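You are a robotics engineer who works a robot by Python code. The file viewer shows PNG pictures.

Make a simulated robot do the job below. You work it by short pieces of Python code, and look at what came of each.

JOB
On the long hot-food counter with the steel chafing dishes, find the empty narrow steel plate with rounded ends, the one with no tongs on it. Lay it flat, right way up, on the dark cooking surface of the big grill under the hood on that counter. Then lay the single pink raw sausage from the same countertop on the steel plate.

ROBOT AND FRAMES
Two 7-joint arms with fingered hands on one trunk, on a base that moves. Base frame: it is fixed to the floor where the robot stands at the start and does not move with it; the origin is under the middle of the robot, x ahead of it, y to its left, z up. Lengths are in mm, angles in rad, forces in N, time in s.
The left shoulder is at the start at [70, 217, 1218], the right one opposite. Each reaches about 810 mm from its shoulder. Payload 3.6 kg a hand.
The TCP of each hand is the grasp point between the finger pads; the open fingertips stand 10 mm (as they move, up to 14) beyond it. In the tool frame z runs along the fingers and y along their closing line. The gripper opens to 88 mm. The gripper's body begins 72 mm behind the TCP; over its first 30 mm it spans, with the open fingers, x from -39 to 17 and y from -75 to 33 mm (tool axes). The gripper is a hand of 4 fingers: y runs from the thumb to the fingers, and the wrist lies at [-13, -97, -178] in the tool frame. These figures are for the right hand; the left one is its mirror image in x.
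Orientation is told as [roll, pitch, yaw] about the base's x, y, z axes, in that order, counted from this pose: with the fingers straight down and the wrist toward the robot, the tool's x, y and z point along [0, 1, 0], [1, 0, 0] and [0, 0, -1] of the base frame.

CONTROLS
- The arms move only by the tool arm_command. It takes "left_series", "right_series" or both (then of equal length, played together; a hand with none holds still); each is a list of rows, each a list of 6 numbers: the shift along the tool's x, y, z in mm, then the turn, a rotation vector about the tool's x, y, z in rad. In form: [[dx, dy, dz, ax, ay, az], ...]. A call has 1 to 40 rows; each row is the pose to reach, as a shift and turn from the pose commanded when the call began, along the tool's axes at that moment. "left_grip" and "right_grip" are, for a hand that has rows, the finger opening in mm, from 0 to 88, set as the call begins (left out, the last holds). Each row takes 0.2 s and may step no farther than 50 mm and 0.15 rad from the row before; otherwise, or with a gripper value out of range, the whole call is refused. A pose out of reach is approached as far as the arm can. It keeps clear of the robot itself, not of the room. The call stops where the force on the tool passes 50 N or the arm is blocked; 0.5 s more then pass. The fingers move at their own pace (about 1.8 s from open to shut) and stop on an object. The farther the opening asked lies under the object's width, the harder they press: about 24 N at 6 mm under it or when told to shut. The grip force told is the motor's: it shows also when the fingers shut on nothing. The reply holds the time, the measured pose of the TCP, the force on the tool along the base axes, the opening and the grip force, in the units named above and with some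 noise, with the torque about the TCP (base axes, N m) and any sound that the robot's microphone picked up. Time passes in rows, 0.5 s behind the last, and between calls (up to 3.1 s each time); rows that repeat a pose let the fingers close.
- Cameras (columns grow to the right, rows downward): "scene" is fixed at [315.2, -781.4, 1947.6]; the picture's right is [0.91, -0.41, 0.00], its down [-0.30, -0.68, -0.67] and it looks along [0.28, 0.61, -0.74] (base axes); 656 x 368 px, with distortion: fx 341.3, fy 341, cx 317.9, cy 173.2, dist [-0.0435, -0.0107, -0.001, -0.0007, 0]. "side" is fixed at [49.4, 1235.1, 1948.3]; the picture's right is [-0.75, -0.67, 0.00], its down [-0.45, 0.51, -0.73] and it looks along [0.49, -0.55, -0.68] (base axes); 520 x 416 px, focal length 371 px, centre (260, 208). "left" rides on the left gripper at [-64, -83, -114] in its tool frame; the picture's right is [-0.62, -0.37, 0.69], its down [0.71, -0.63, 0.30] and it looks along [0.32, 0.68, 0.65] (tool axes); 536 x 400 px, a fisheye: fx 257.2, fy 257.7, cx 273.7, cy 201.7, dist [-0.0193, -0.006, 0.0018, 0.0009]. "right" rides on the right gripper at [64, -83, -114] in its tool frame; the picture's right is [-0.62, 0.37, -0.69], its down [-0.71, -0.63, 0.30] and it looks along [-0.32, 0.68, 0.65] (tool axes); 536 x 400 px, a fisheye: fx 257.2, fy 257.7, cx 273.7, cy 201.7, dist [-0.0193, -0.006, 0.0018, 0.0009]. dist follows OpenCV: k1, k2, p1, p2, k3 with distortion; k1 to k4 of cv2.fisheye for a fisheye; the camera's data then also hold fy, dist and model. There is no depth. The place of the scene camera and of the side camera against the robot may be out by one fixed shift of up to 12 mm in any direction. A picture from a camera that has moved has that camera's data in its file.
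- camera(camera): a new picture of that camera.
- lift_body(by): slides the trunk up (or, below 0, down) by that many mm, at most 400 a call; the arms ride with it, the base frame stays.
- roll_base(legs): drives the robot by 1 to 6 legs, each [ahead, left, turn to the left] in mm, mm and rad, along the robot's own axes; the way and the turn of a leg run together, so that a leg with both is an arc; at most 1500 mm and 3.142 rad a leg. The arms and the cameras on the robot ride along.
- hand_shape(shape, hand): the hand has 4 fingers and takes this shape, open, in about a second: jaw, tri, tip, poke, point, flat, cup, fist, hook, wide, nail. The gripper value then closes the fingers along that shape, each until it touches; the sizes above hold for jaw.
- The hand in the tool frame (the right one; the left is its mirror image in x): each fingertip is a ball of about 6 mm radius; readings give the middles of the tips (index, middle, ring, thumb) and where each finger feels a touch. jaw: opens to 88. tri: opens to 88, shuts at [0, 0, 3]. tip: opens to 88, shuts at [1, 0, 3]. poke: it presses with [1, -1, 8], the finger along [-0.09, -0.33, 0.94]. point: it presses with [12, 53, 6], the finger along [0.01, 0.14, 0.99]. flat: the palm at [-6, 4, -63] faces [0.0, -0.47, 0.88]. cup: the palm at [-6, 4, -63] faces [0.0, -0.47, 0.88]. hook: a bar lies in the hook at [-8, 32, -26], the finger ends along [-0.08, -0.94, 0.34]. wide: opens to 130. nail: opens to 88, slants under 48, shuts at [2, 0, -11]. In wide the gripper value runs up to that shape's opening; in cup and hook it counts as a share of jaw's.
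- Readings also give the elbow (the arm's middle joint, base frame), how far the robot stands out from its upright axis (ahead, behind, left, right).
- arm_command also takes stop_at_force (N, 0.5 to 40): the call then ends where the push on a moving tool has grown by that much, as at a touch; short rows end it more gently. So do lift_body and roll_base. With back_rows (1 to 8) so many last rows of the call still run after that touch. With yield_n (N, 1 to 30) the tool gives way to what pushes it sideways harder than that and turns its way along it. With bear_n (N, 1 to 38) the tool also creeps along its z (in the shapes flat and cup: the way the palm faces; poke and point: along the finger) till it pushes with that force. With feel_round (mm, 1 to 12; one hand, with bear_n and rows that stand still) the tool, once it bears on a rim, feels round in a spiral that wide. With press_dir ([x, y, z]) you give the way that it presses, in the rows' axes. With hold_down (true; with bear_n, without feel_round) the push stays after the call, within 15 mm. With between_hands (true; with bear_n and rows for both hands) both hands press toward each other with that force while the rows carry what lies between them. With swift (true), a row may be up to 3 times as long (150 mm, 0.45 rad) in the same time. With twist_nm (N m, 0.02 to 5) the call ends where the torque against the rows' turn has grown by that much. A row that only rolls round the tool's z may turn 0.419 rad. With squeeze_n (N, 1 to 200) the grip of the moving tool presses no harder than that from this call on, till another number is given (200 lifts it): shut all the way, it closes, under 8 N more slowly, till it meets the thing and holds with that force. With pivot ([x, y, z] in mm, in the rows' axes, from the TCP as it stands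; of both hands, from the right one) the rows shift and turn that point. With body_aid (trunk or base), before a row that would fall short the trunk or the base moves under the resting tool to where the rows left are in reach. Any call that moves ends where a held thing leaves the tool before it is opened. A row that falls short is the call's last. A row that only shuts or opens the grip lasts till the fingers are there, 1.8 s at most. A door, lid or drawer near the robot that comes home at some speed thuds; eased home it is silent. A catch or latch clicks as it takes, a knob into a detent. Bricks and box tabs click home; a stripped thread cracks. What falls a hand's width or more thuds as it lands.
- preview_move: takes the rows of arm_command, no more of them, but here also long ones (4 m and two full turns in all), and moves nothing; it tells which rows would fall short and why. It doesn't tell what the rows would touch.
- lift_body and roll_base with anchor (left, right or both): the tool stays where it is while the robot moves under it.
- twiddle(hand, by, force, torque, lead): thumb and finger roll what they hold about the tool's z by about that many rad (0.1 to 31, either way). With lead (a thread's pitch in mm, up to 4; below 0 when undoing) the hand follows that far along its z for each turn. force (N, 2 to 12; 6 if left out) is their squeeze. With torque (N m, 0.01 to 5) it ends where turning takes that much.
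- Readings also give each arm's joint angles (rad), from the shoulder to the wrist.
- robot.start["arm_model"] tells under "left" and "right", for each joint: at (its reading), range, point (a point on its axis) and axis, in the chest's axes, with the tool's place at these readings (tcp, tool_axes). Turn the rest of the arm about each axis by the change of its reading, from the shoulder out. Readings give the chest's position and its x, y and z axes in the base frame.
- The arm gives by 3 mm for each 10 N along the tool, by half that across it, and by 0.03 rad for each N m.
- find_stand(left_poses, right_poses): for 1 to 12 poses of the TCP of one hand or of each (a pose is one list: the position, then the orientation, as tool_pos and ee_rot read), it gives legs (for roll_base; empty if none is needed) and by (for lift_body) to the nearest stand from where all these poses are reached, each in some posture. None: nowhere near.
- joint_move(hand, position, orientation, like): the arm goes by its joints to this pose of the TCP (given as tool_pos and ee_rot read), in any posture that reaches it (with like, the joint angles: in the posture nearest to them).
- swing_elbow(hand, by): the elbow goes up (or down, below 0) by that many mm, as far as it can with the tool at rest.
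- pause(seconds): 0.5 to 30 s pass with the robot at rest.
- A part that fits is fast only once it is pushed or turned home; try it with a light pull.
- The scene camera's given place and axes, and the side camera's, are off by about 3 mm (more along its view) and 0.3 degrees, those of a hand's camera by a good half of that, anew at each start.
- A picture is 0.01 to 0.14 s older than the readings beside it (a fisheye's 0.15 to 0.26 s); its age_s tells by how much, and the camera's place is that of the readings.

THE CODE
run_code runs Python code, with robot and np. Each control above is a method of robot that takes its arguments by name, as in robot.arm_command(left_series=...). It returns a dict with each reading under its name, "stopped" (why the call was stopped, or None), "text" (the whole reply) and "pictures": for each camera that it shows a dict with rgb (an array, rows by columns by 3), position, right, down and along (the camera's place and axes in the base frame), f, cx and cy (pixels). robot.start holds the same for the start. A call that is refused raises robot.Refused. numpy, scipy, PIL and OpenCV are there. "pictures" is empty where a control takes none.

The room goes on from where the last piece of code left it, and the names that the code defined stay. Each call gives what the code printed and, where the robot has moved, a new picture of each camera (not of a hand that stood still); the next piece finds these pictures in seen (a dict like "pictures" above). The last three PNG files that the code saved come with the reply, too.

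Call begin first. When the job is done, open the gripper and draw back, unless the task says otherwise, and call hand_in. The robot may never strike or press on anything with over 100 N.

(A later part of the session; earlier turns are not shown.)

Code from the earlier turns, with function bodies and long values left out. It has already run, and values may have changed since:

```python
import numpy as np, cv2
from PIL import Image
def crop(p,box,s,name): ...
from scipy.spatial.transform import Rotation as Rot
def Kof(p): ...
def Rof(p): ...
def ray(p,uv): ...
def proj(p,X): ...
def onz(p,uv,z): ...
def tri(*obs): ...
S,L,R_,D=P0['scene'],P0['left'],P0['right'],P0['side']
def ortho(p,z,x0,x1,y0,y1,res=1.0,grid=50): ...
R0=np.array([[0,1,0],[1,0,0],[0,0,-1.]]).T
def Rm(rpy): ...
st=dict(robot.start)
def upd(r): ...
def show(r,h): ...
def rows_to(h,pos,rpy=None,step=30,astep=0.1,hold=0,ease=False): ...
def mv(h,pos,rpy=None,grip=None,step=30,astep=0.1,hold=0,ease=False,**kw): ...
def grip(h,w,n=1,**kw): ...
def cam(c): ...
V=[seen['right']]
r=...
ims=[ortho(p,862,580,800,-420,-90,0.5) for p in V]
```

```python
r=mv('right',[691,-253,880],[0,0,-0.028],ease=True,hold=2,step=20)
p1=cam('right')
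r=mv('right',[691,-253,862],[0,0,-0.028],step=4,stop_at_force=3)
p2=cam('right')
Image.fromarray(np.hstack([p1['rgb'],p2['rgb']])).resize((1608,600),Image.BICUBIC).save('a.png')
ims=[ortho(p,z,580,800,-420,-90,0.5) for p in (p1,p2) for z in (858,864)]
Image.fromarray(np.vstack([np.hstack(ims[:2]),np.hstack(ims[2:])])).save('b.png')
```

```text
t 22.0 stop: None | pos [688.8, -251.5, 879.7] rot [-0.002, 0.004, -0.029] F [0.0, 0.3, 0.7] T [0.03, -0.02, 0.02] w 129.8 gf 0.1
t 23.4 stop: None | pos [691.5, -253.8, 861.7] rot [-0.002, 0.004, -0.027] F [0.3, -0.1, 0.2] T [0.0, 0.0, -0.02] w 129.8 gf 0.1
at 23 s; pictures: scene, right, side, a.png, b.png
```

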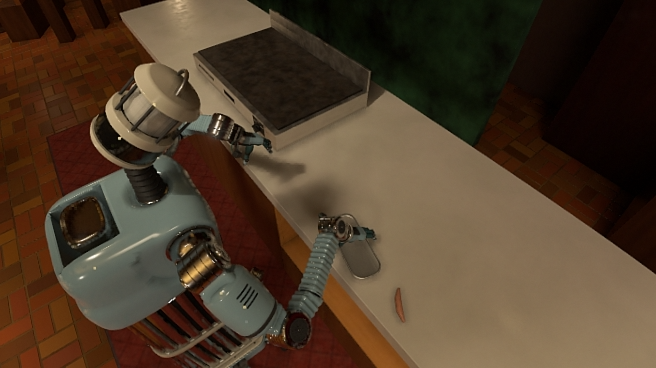

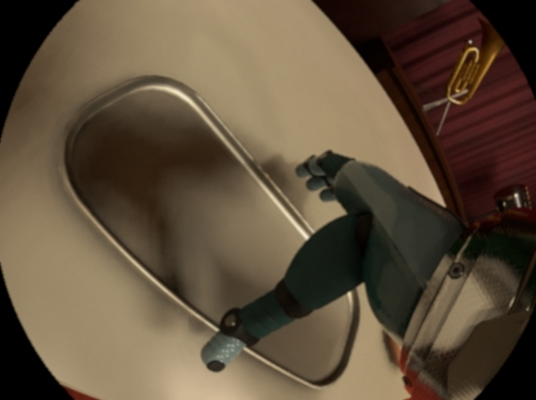

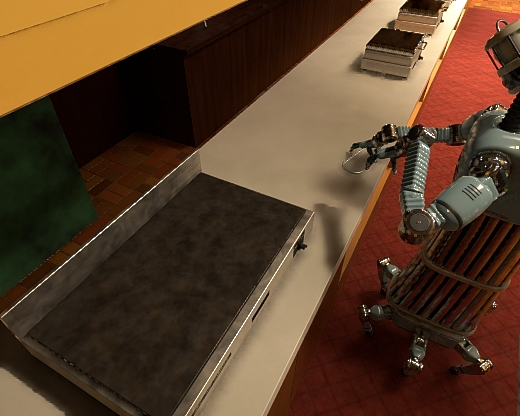

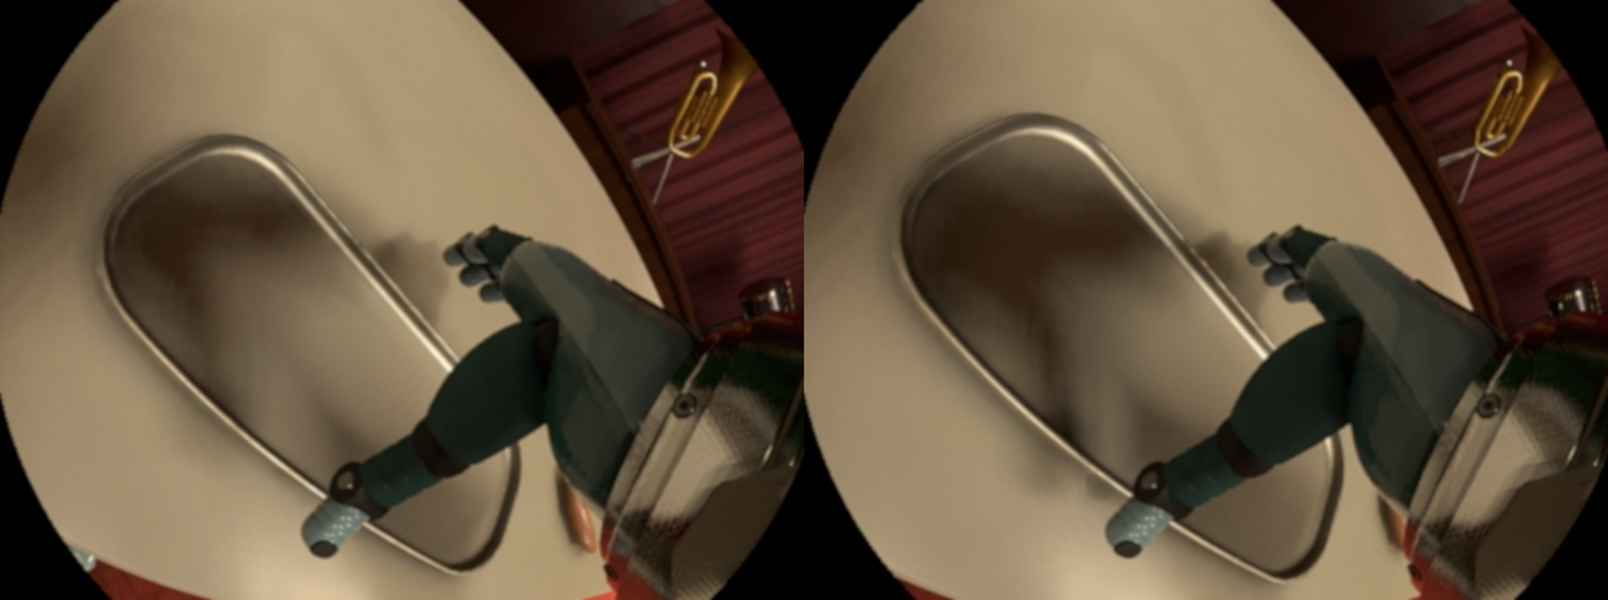

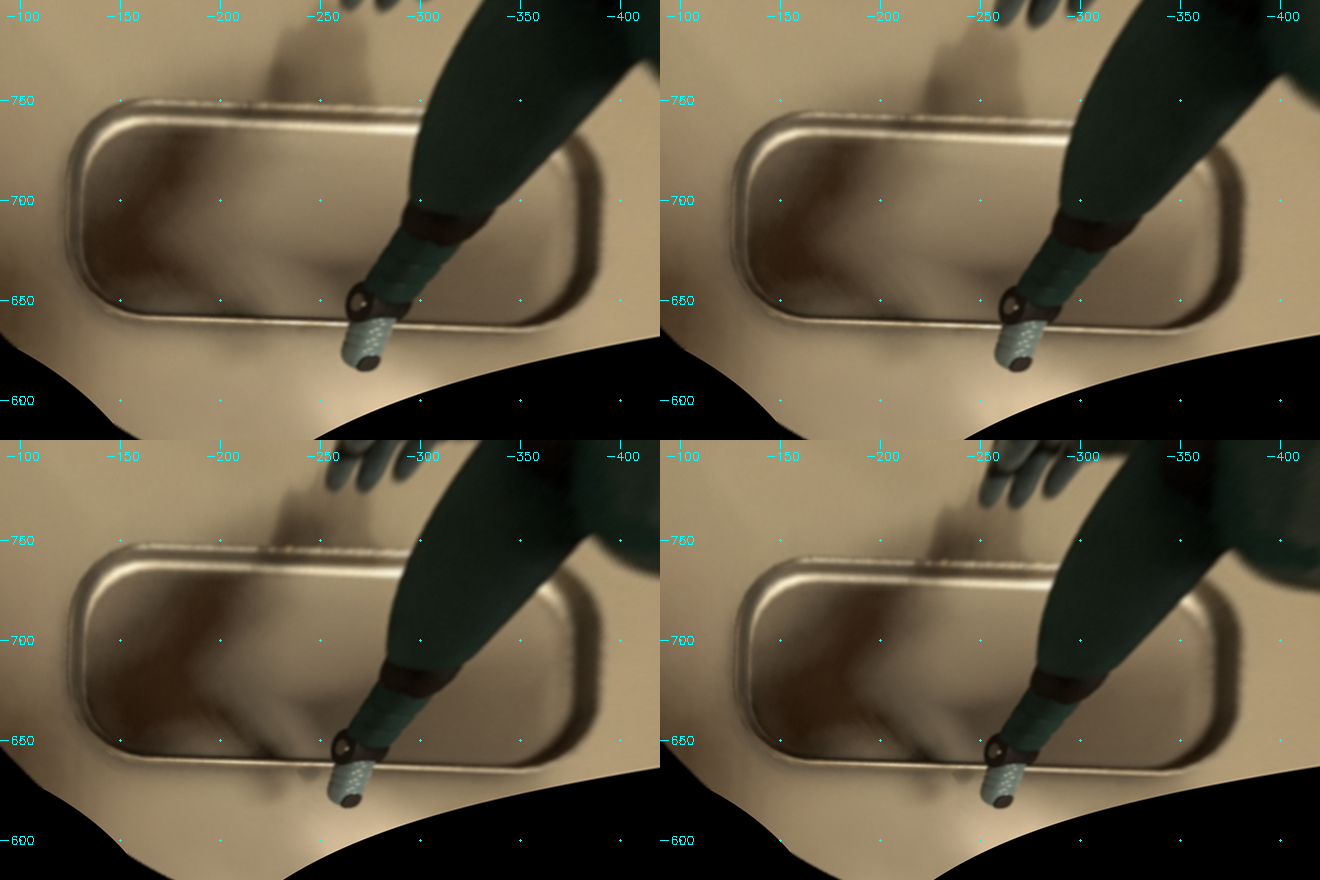

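```python
grip('right',123,2)
r=mv('right',[691.5,-253,835],[0,0,-0.028],step=2,stop_at_force=2.5)
print(r['text'])
r=upd(robot.pause(seconds=0.6)); show(r,'right'); print(r['right_fingertips'])
crop(cam('right'),(150,100,400,400),4,'a.png')
```

```text
t 24.4 stop: None | pos [691.5, -254.0, 862.0] rot [-0.002, 0.004, -0.029] F [-0.6, -0.4, -0.2] T [0.0, -0.02, -0.02] w 123.4 gf 0.0
   tips [[4.4, 65.8, -8.9], [-8.8, 67.3, -9.5], [-22.2, 67.6, -11.4], [-0.2, -65.9, -9.3]]
t 26.9 stop: stopped in row 10 (right hand): the force on the tool changed by as much as was asked; the commanded pose now lies on the row's line, as far along as the tool got | pos [691.4, -252.8, 846.9] rot [0.003, 0.0, -0.028] F [-0.3, 0.1, 1.9] T [0.02, 0.07, 0.0] w 123.9 gf 0.1
    right_touch: [-, -, -, [-0.6, -55.1, -14.0]]
time_s: 26.9
left_tool_pos: [463.6, 74.4, 1090.7]
left_ee_rot: [0.0, 0.002, 0.228]
left_wrist_force: [-0.1, -0.8, -0.4]
left_ft_torque: [-0.02, 0.0, 0.01]
left_grip_width: 87.6
left_grip_force: 0.1
left_shape: jaw
left_fingertips: [[-5.4, 49.2, 2.0], [9.6, 50.5, 3.4], [23.2, 50.7, -0.2], [0.5, -49.6, 0.4]]
left_joint angles: [0.89, 0.944, -0.707, 2.505, 0.899, -1.838, 1.143]
left_elbow: [226.3, 317.6, 1123.0]
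right_tool_pos: [691.4, -252.8, 846.9]
right_ee_rot: [0.003, 0.0, -0.028]
right_wrist_force: [-0.3, 0.1, 1.9]
right_ft_torque: [0.02, 0.07, 0.0]
right_grip_width: 123.9
right_grip_force: 0.1
right_shape: wide
right_fingertips: [[5.2, 67.3, -8.9], [-8.8, 67.3, -9.5], [-22.2, 67.6, -11.4], [-0.1, -67.4, -9.0]]
right_touch: [-, -, -, [-0.6, -55.1, -14.0]]
right_joint angles: [0.363, 0.71, -0.62, 1.778, 0.279, -1.237, 0.925]
right_elbow: [360.8, -487.4, 1019.9]
right joints allow a turn about the tool's z of: [1.571, -2.967]
trunk travel left (down, up): [-708.0, 232.0]
robot x, y, heading: [106.8, -152.0, 0.228]
stands out: [621.0, 324.0, 504.0, 464.0]
chest position: [106.9, -151.7, 1217.4]
chest axes: [[0.9742, 0.2256, 0.0002], [-0.2256, 0.9742, -0.0001], [-0.0003, 0.0, 1.0]]
stopped in row 10 (right hand): the force on the tool changed by as much as was asked; the commanded pose now lies on the row's line, as far along as the tool got
t 27.5 stop: None | pos [691.8, -252.4, 846.8] rot [0.003, 0.0, -0.028] F [-0.7, -0.6, 1.1] T [0.03, 0.1, 0.02] w 123.9 gf 0.1
    right_touch: [-, -, -, [-0.3, -54.8, -14.5]]
[[5.2, 67.3, -8.9], [-8.8, 67.3, -9.5], [-22.2, 67.6, -11.4], [-0.1, -67.4, -9.0]]
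at 27 s; pictures: scene, right, side, a.png
```

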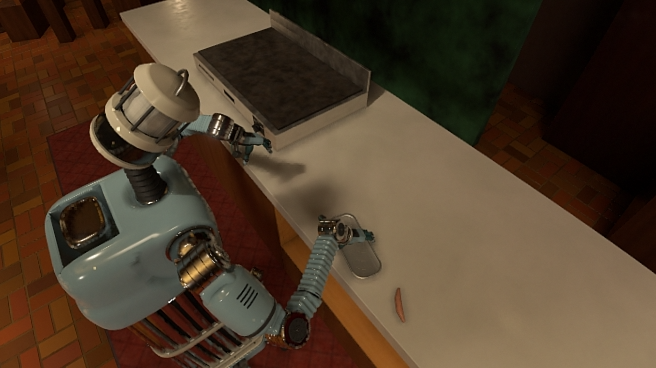

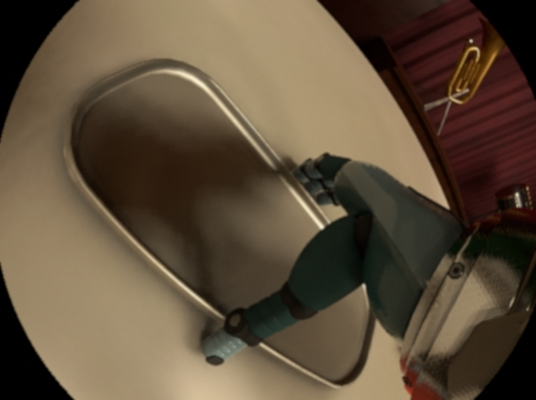

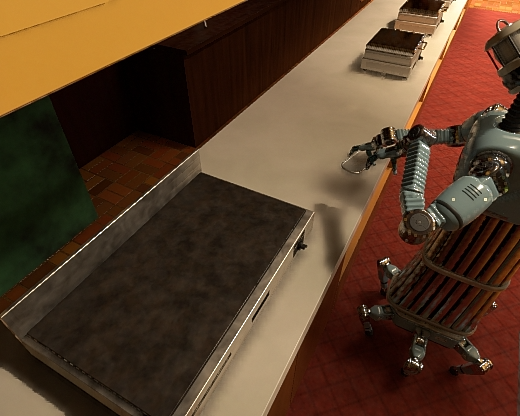

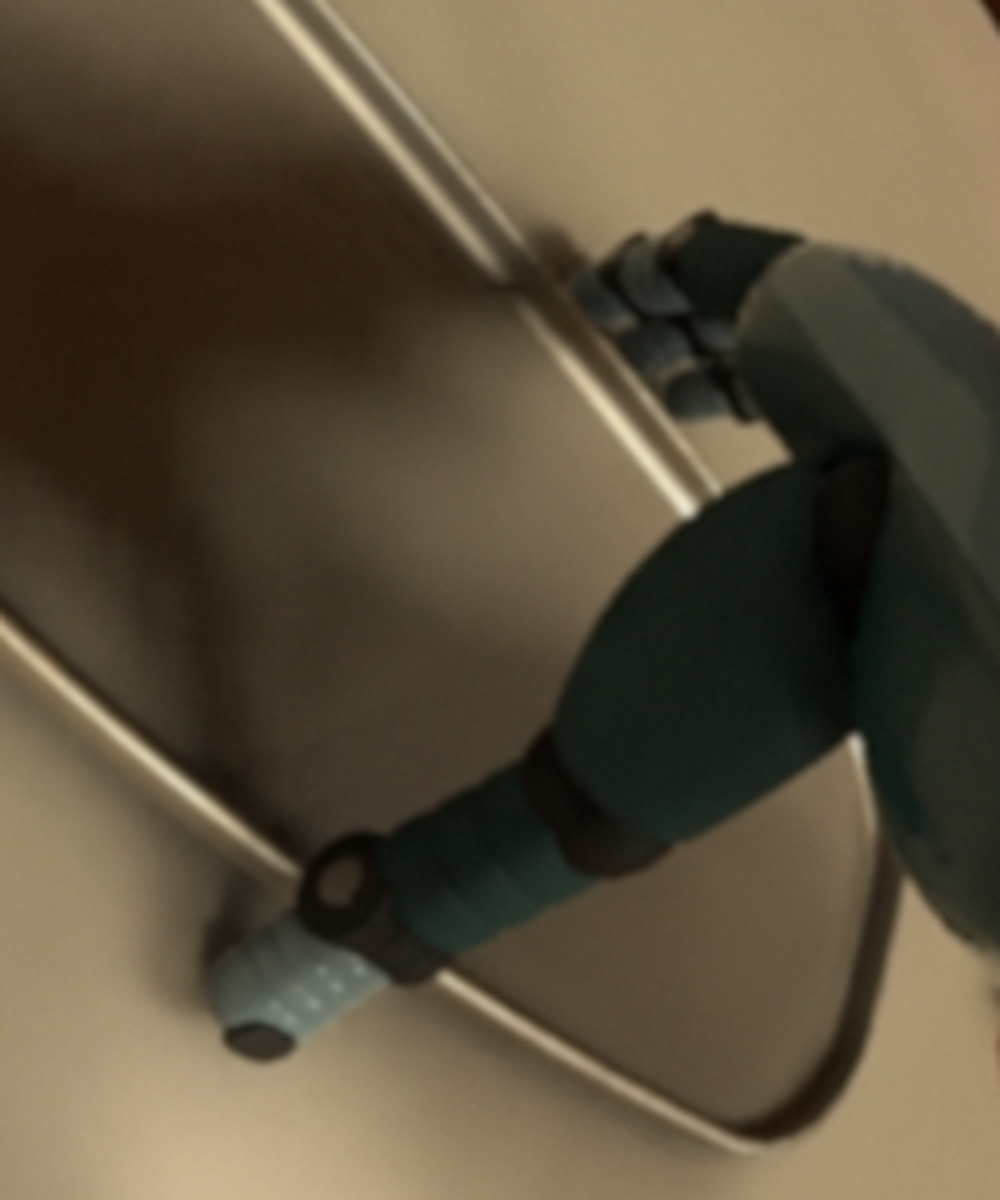

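```python
r=mv('right',[691,-253,890],[0,0,-0.028],step=10)
r=mv('right',[670,-60,885],[0,0,-0.028],grip=108,ease=True)
r=mv('right',[670,-60,862],[0,0,-0.028],step=10)
r=mv('right',[670,-60,835],[0,0,-0.028],step=1.5,stop_at_force=2.5)
r=upd(robot.pause(seconds=0.6)); show(r,'right'); print(r['right_fingertips'])
pl=cam('left'); pr=cam('right')
uv=proj(pl,[[670,-60,880]])[0].astype(int); print(uv)
crop(pl,(uv[0]-100,max(0,uv[1]-100),uv[0]+100,uv[1]+100),5,'a.png')
r=mv('right',[670,-60,880],[0,0,-0.028],step=10)
```

```text
t 28.8 stop: None | pos [690.6, -253.0, 890.5] rot [0.003, -0.001, -0.028] F [0.2, 0.8, 0.3] T [0.0, -0.02, 0.0] w 123.0 gf 0.2
t 31.3 stop: None | pos [671.3, -60.1, 883.6] rot [0.003, -0.001, -0.028] F [-0.4, 0.5, -1.0] T [0.04, 0.0, -0.01] w 107.0 gf 0.0
t 32.2 stop: None | pos [669.5, -60.1, 861.6] rot [-0.008, 0.002, -0.028] F [-0.6, -0.1, 0.3] T [-0.03, 0.02, -0.03] w 107.0 gf 0.0
t 34.5 stop: stopped in row 9 (right hand): the force on the tool changed by as much as was asked; the commanded pose now lies on the row's line, as far along as the tool got | pos [669.7, -59.6, 852.8] rot [-0.008, 0.0, -0.028] F [0.1, 0.2, 0.9] T [-0.01, -0.04, 0.02] w 107.1 gf 0.2
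    right_touch: [-, [-6.5, 63.9, 4.2], -, -]
t 35.1 stop: None | pos [669.9, -59.6, 852.5] rot [-0.008, 0.002, -0.028] F [-0.3, 0.2, 0.5] T [-0.02, 0.0, -0.02] w 108.4 gf 0.1
[[4.6, 60.4, -4.3], [-8.5, 59.1, -3.2], [-22.5, 59.9, -6.2], [-0.2, -59.3, -3.9]]
[403 110]
t 36.1 stop: None | pos [670.4, -60.8, 879.4] rot [0.003, -0.001, -0.026] F [0.4, 0.2, -0.3] T [-0.01, 0.0, -0.02] w 108.3 gf 0.0
at 36 s; pictures: scene, right, side, a.png
```

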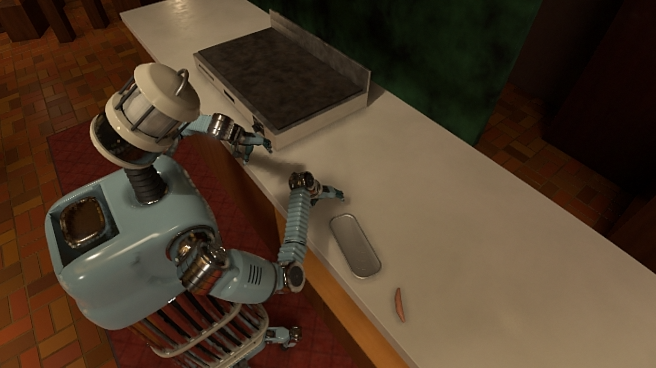

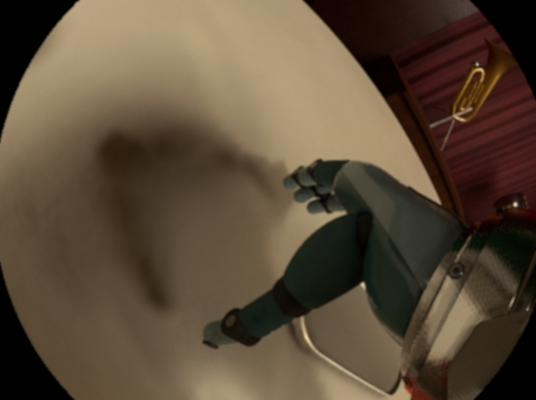

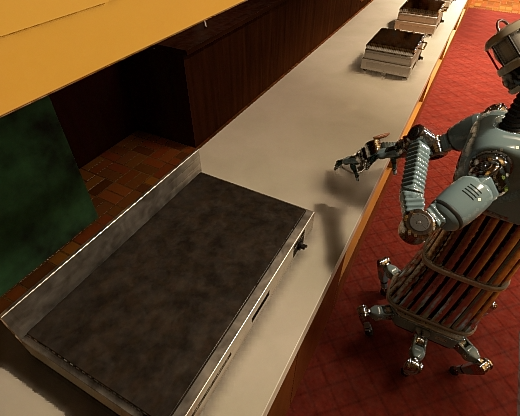

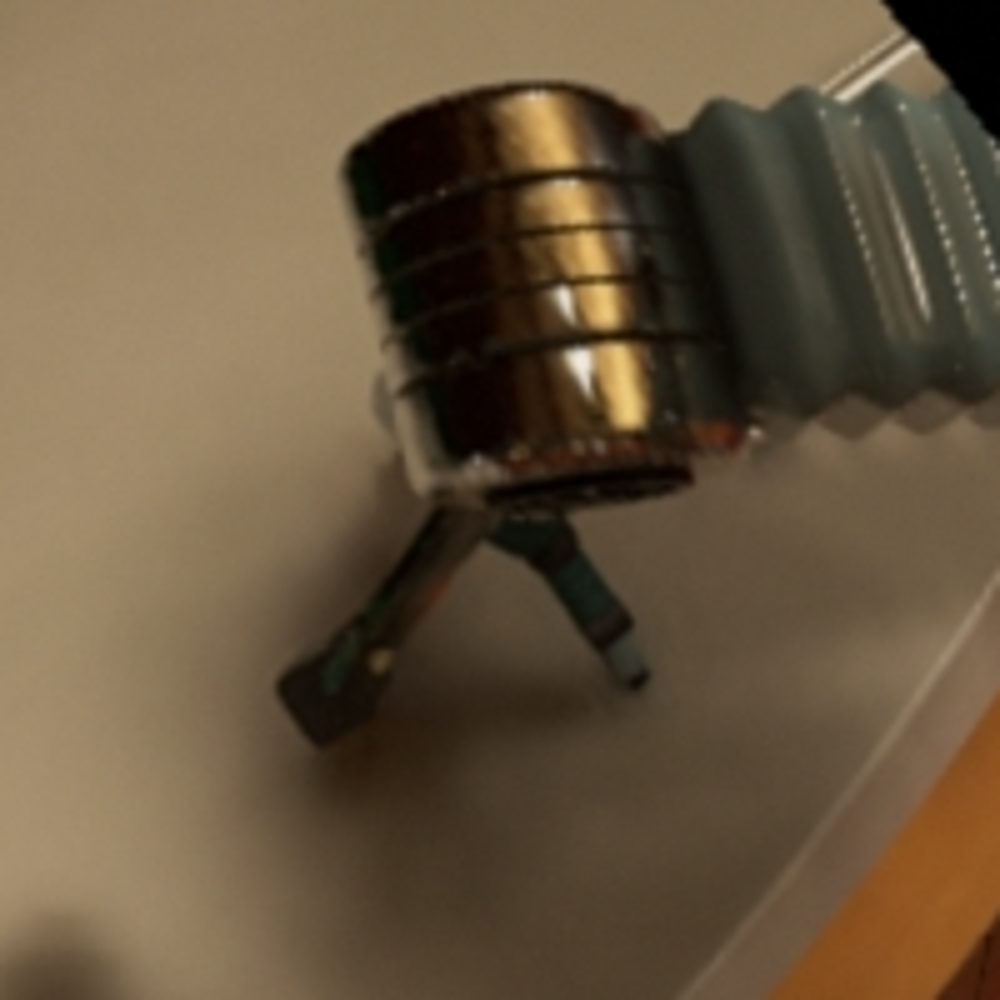

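```python
r=mv('right',[692,-253,885],[0,0,-0.028],grip=130,ease=True,hold=2)
p1=cam('right')
r=mv('right',[692,-253,862],[0,0,-0.028],step=6,hold=2)
p2=cam('right')
ims=[ortho(p,860,610,780,-420,-90,0.3,25) for p in (p1,p2)]
Image.fromarray(np.vstack(ims)).save('b.png')
```

```text
t 38.8 stop: None | pos [692.0, -254.5, 885.2] rot [0.003, -0.003, -0.026] F [0.2, 0.1, 1.2] T [-0.03, 0.02, 0.0] w 129.4 gf 0.0
t 40.0 stop: None | pos [691.0, -252.9, 862.0] rot [0.003, -0.003, -0.026] F [-1.0, -0.1, 0.0] T [-0.02, -0.02, -0.01] w 129.4 gf 0.2
at 40 s; pictures: scene, right, side, b.png
```

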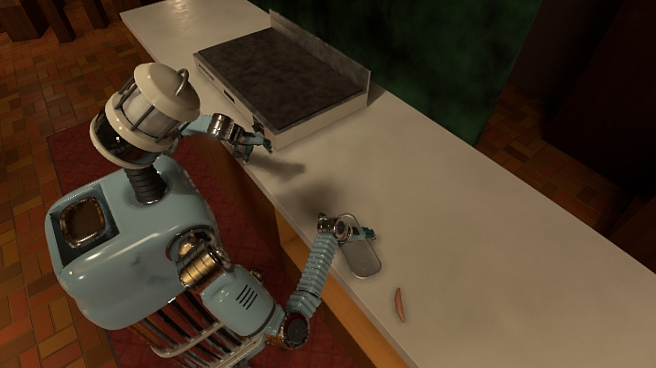

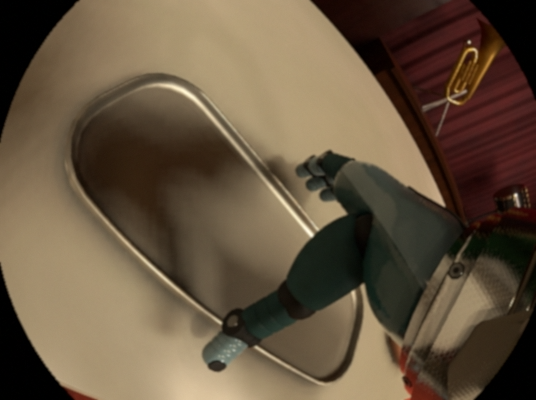

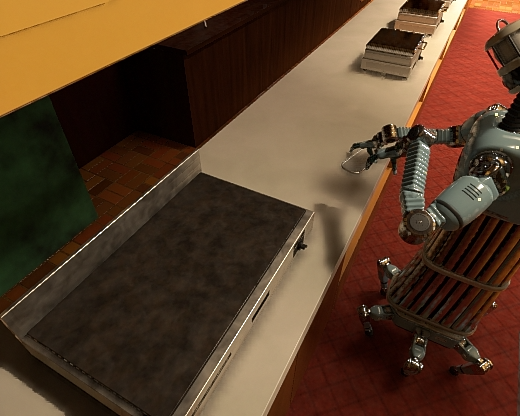

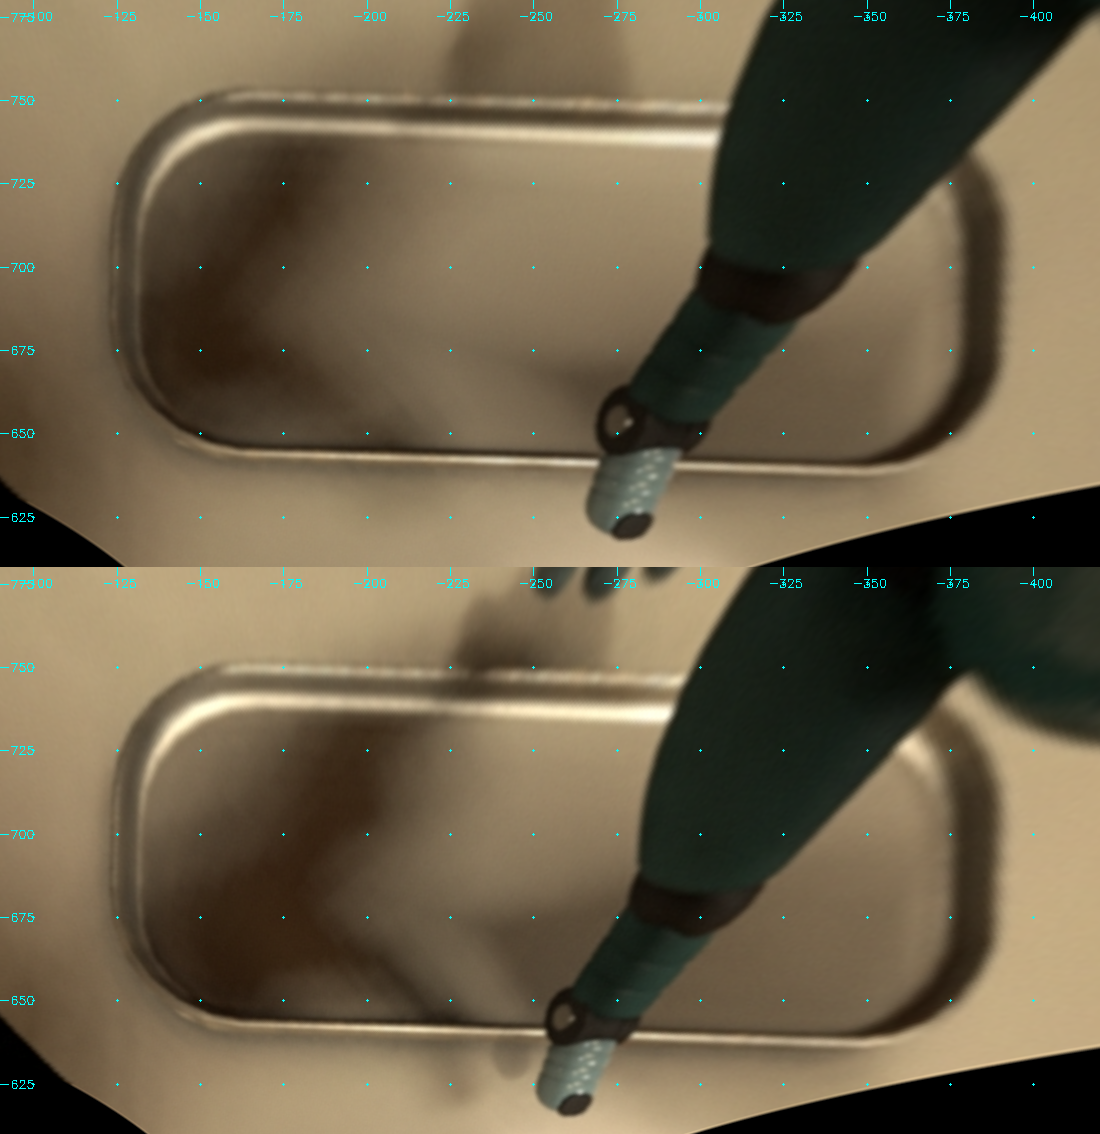

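```python
r=mv('right',[693.5,-254,852],[0,0,-0.026],step=3,stop_at_force=3)
r=grip('right',118,3,squeeze_n=12)
r=grip('right',95,8,squeeze_n=12)
crop(cam('right'),(150,100,400,400),4,'a.png')
```

```text
t 41.2 stop: None | pos [692.5, -253.8, 852.0] rot [-0.007, 0.002, -0.032] F [-0.4, 0.3, -0.1] T [0.04, 0.0, 0.01] w 129.4 gf 0.1
t 43.0 stop: stopped in row 3 (right hand): the held thing left the tool; the commanded pose is now the measured one | pos [694.4, -253.9, 851.1] rot [-0.007, 0.002, -0.032] F [-0.3, 1.0, 0.2] T [0.03, -0.01, 0.01] w 115.9 gf 7.1
    right_touch: [[5.5, 55.8, -9.6], -, [-22.3, 55.6, -8.2], [-0.2, -54.7, -10.4]]
   tips [[5.4, 62.4, -6.0], [-9.2, 63.0, -6.6], [-22.6, 61.1, -6.9], [0.2, -62.0, -6.0]]
t 45.0 stop: None | pos [695.1, -254.1, 853.2] rot [-0.007, -0.003, -0.028] F [0.6, 0.0, 2.9] T [0.02, -0.07, 0.05] w 109.6 gf 11.7
    right_touch: [[4.3, 56.4, -9.1], [-9.4, 55.5, -3.5], [-22.3, 56.2, -6.8], [0.6, -54.2, -8.8]]
   tips [[5.3, 60.4, -4.4], [-8.8, 60.1, -2.7], [-23.7, 60.0, -5.5], [0.2, -59.3, -4.2]]
at 45 s; pictures: scene, right, side, a.png
```

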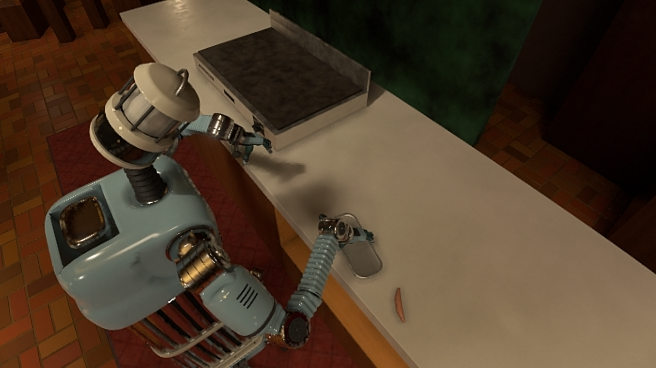

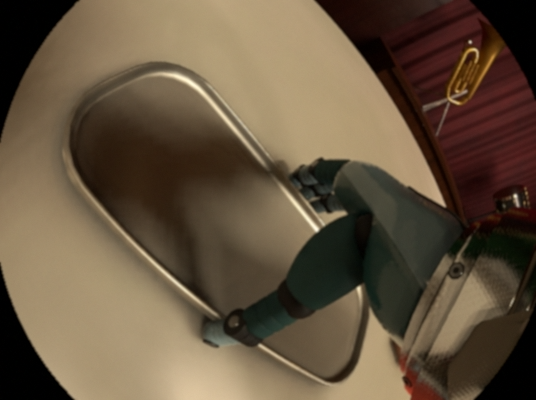

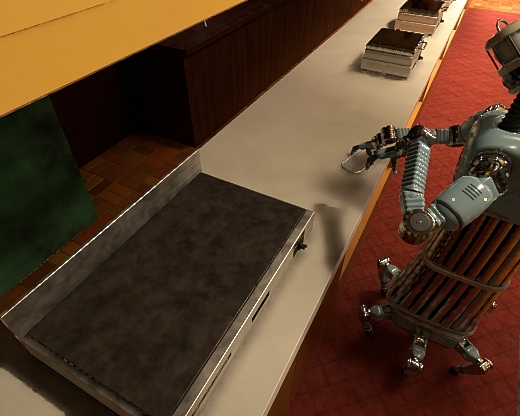

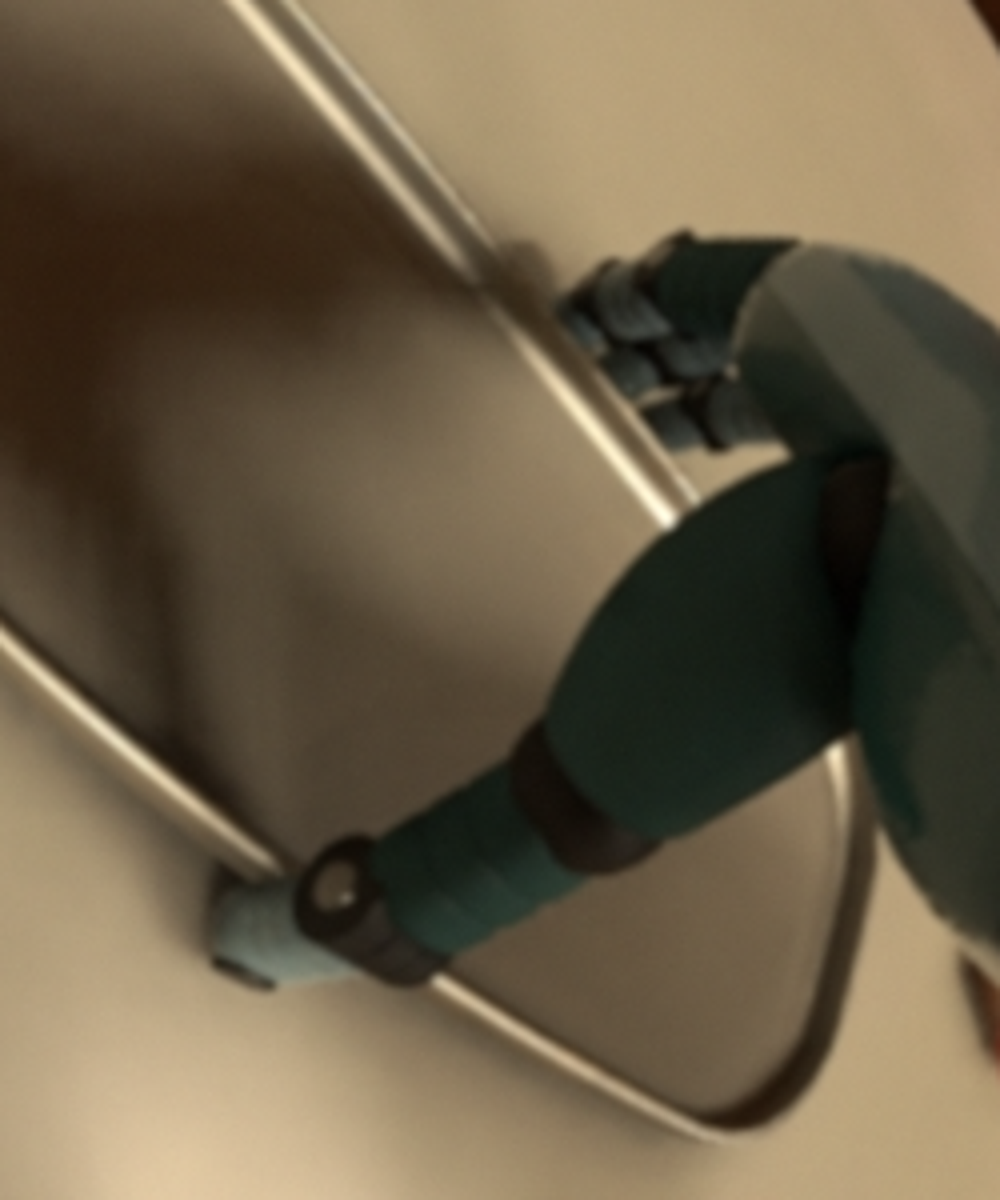

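```python
pa=cam('right')
r=mv('right',[695,-254,868],None,step=3)
r=upd(robot.pause(seconds=2)); show(r,'right'); print(r['right_fingertips'])
pb=cam('right')
r=upd(robot.pause(seconds=4)); show(r,'right'); print(r['right_fingertips'])
pc=cam('right')
Image.fromarray(np.hstack([pa['rgb'],pb['rgb'],pc['rgb']])).save('a.png')
```

```text
t 46.3 stop: None | pos [696.0, -253.9, 865.8] rot [-0.007, 0.002, -0.03] F [-0.2, 0.1, -0.6] T [0.04, 0.04, 0.0] w 108.9 gf 11.4
    right_touch: [[4.6, 55.5, -7.4], [-9.3, 55.5, -3.4], [-22.8, 55.0, -5.4], [0.4, -55.1, -7.6]]
t 48.3 stop: None | pos [693.6, -253.6, 866.6] rot [-0.007, 0.002, -0.03] F [0.0, -0.4, -0.9] T [0.0, -0.02, 0.0] w 108.8 gf 12.0
    right_touch: [[4.6, 55.3, -7.2], [-9.1, 54.6, -2.2], [-22.9, 55.7, -5.5], [-0.4, -54.7, -7.9]]
[[4.7, 59.8, -3.5], [-9.5, 59.3, -3.3], [-22.6, 58.8, -4.8], [0.3, -60.0, -3.7]]
t 52.3 stop: None | pos [693.6, -253.6, 866.6] rot [-0.007, 0.002, -0.03] F [0.2, 0.1, -1.3] T [0.01, -0.03, 0.0] w 109.8 gf 12.4
    right_touch: [[5.3, 54.9, -6.8], [-9.6, 54.2, -2.7], [-22.9, 55.2, -6.1], [0.2, -54.0, -7.6]]
[[4.7, 59.8, -3.5], [-9.5, 59.3, -3.3], [-22.9, 58.6, -4.7], [0.3, -60.0, -3.7]]
at 52 s; pictures: scene, right, side, a.png
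```

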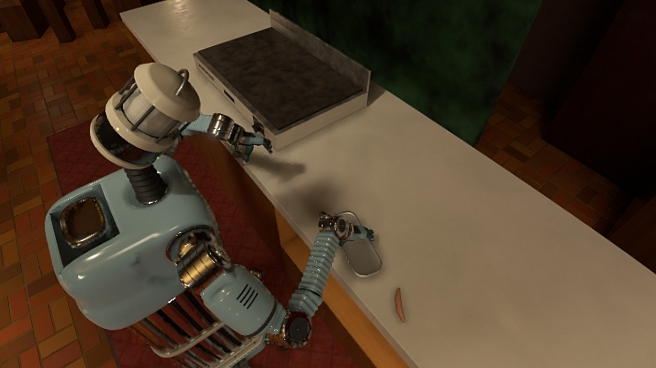

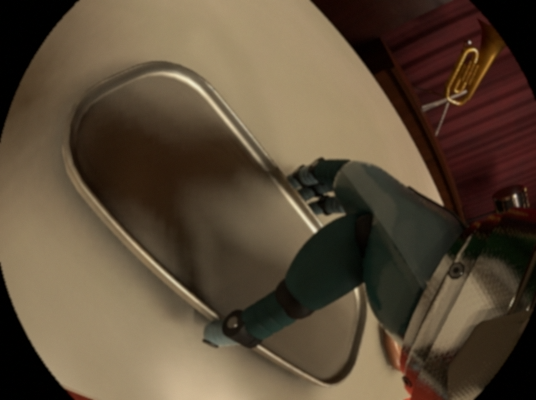

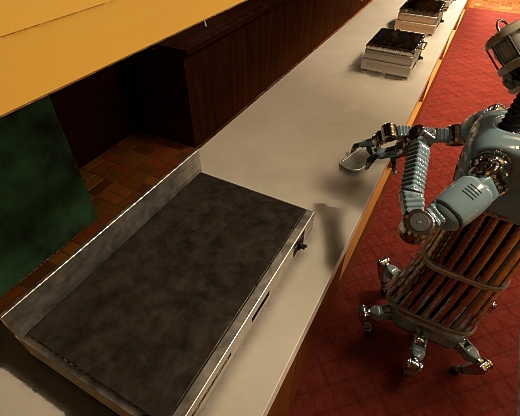

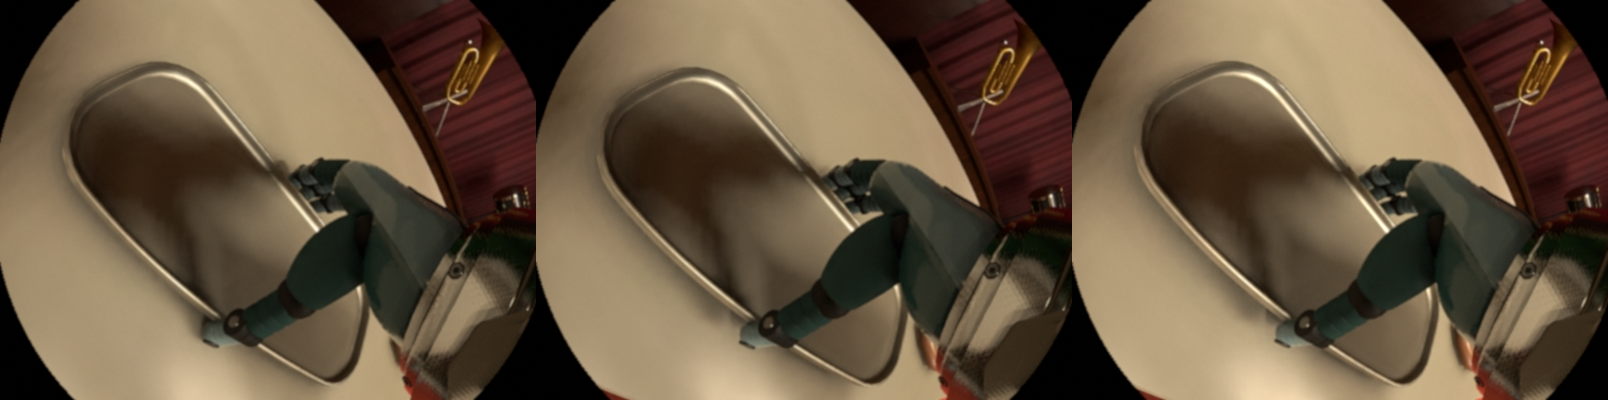

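```python
ps=[]
for i in range(4):
    r=upd(robot.pause(seconds=3)); show(r,'right'); ps.append(cam('right'))
def g(p): return cv2.cvtColor(p['rgb'],cv2.COLOR_RGB2GRAY).astype(np.float32)
def sh(p,q,box):
    x0,y0,x1,y1=box
    res=cv2.matchTemplate(g(q)[y0-15:y1+15,x0-15:x1+15],g(p)[y0:y1,x0:x1],cv2.TM_CCOEFF_NORMED)
    _,m,_,l=cv2.minMaxLoc(res); return l[0]-15,l[1]-15,round(m,2)
for q in [pb,pc]+ps: print(sh(pa,q,(125,50,215,100)),sh(pa,q,(290,345,360,385)))
Image.fromarray(np.vstack([np.hstack([p['rgb'] for p in ps[:2]]),np.hstack([p['rgb'] for p in ps[2:]])])).save('a.png')
```

```text
t 55.3 stop: None | pos [693.6, -253.6, 866.6] rot [-0.007, 0.002, -0.03] F [0.9, 0.1, -0.7] T [0.01, 0.03, 0.0] w 109.5 gf 12.2
    right_touch: [[5.1, 56.4, -7.9], [-10.1, 55.9, -2.2], [-23.2, 55.6, -6.1], [-0.6, -54.0, -8.4]]
t 58.3 stop: None | pos [693.6, -253.6, 866.6] rot [-0.007, 0.002, -0.03] F [-0.1, 0.2, -1.0] T [0.0, -0.01, 0.01] w 108.9 gf 11.9
    right_touch: [[4.8, 56.1, -7.6], [-8.5, 55.8, -3.2], [-23.5, 55.6, -5.8], [-1.0, -54.2, -8.7]]
t 61.3 stop: None | pos [693.6, -253.6, 866.6] rot [-0.007, 0.002, -0.03] F [-0.6, 1.1, -1.4] T [0.01, -0.01, -0.04] w 110.4 gf 11.8
    right_touch: [[5.0, 55.7, -7.6], [-10.2, 55.8, -3.6], [-23.3, 56.4, -5.8], [-0.4, -53.6, -9.7]]
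t 64.3 stop: None | pos [693.6, -253.6, 866.6] rot [-0.007, 0.002, -0.03] F [0.1, -0.2, -1.2] T [0.02, -0.01, -0.02] w 109.4 gf 11.7
    right_touch: [[5.5, 56.4, -7.1], [-9.5, 56.4, -2.8], [-22.6, 55.7, -7.3], [-1.2, -54.0, -8.9]]
(-3, 5, 0.99) (3, 2, 0.97)
(-1, -1, 0.99) (-3, 1, 0.99)
(1, -1, 0.99) (-3, 1, 0.99)
(-1, 1, 0.99) (-1, 0, 0.98)
(0, 2, 0.99) (0, 1, 0.99)
(0, 2, 0.99) (0, 1, 0.98)
at 64 s; pictures: scene, side, a.png
```

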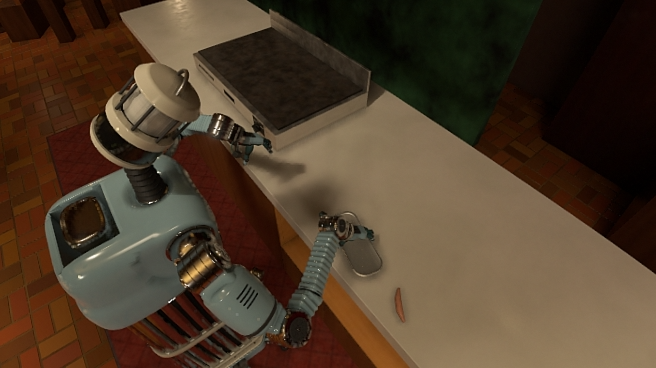

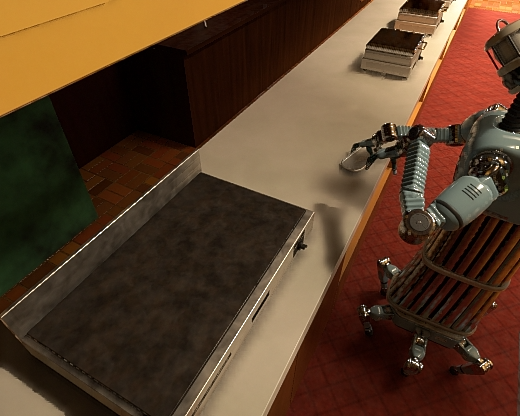

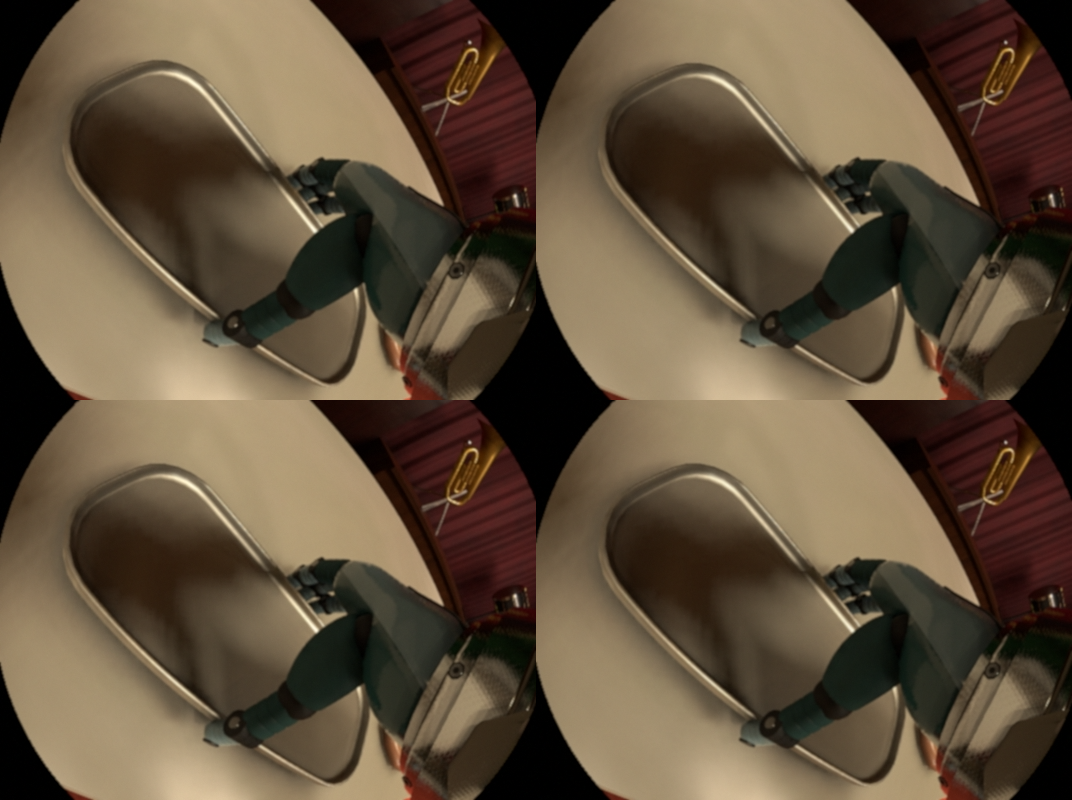

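```python
U=np.array([0.9735,0.2287,0]);W=np.array([-0.2287,0.9735,0])
def uvz(u,v,z): return U*u+W*v+np.array([0,0,z])
r=mv('right',[694,-254,920],[0,0,-0.03],step=12,ease=True)
if not r['stopped']:
    r=mv('right',uvz(640,-390,1025),[0,0,0.231],step=14,astep=0.04,ease=True)
print(r['right_elbow'],r['right_joint angles'],r['stands out'])
q=cam('right'); print(sh(pa,q,(125,50,215,100)),sh(pa,q,(290,345,360,385)))
```

```text
t 66.1 stop: stopped in row 7 (right hand): the held thing left the tool; the commanded pose is now the measured one | pos [693.6, -253.0, 913.8] rot [-0.007, 0.002, -0.03] F [-0.4, 0.3, -0.2] T [0.0, -0.01, 0.0] w 97.1 gf 12.1
[375.0, -489.1, 1029.1] [0.431, 0.724, -0.55, 1.885, 0.358, -1.41, 0.867] [612.0, 324.0, 504.0, 468.0]
(-15, 15, 0.56) (4, 10, 0.2)
at 66 s; pictures: scene, right, side
```

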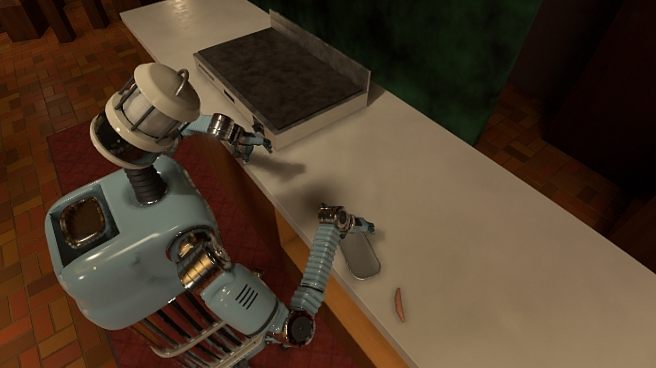

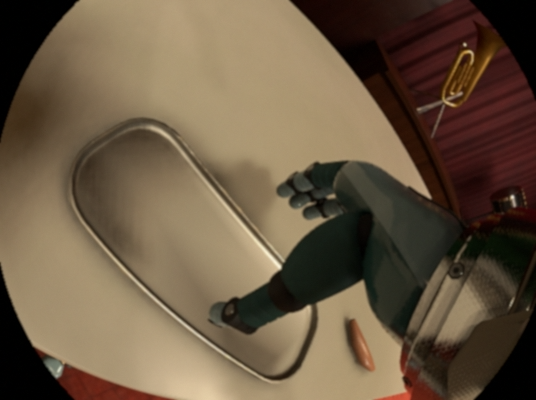

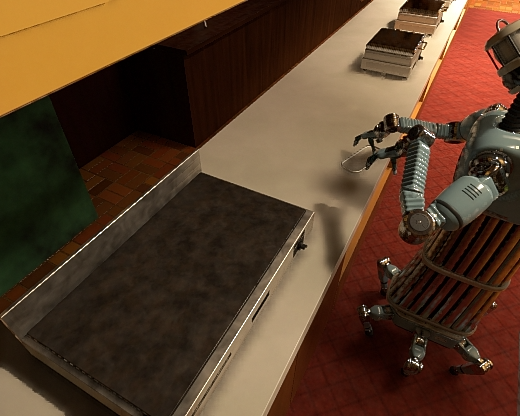

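```python
print(r['text'])
r=mv('right',[692,-253,885],[0,0,-0.028],grip=130,step=10,hold=4)
p1=cam('right')
ims=[ortho(p,860,610,780,-420,-90,0.3,25) for p in (q,p1)]
Image.fromarray(np.vstack(ims)).save('b.png')
```

```text
time_s: 66.1
left_tool_pos: [463.9, 74.4, 1090.7]
left_ee_rot: [0.0, 0.002, 0.226]
left_wrist_force: [-1.2, 0.1, 0.0]
left_ft_torque: [-0.02, 0.02, -0.01]
left_grip_width: 87.6
left_grip_force: 0.1
left_shape: jaw
left_fingertips: [[-5.4, 49.2, 2.0], [9.6, 50.5, 3.4], [23.2, 50.7, -0.2], [0.5, -49.6, 0.4]]
left_joint angles: [0.888, 0.944, -0.707, 2.505, 0.897, -1.836, 1.143]
left_elbow: [228.6, 321.6, 1124.5]
right_tool_pos: [693.6, -253.0, 913.8]
right_ee_rot: [-0.007, 0.002, -0.03]
right_wrist_force: [-0.4, 0.3, -0.2]
right_ft_torque: [0.0, -0.01, 0.0]
right_grip_width: 97.1
right_grip_force: 12.1
right_shape: wide
right_fingertips: [[5.1, 52.9, -0.7], [-9.3, 54.1, -0.3], [-22.4, 54.1, -2.3], [-0.2, -52.0, 0.1]]
right_joint angles: [0.431, 0.724, -0.55, 1.885, 0.358, -1.41, 0.867]
right_elbow: [375.0, -489.1, 1029.1]
right joints allow a turn about the tool's z of: [1.047, -3.665]
trunk travel left (down, up): [-708.0, 232.0]
robot x, y, heading: [106.8, -152.0, 0.228]
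stands out: [612.0, 324.0, 504.0, 468.0]
chest position: [108.4, -151.4, 1217.5]
chest axes: [[0.9742, 0.2256, 0.0], [-0.2256, 0.9742, 0.0], [0.0, 0.0, 1.0]]
stopped in row 7 (right hand): the held thing left the tool; the commanded pose is now the measured one
t 67.7 stop: None | pos [693.1, -255.0, 886.7] rot [-0.001, -0.003, -0.029] F [0.5, 0.9, 1.0] T [0.03, 0.0, -0.02] w 129.8 gf 0.1
at 68 s; pictures: scene, right, side, b.png
```

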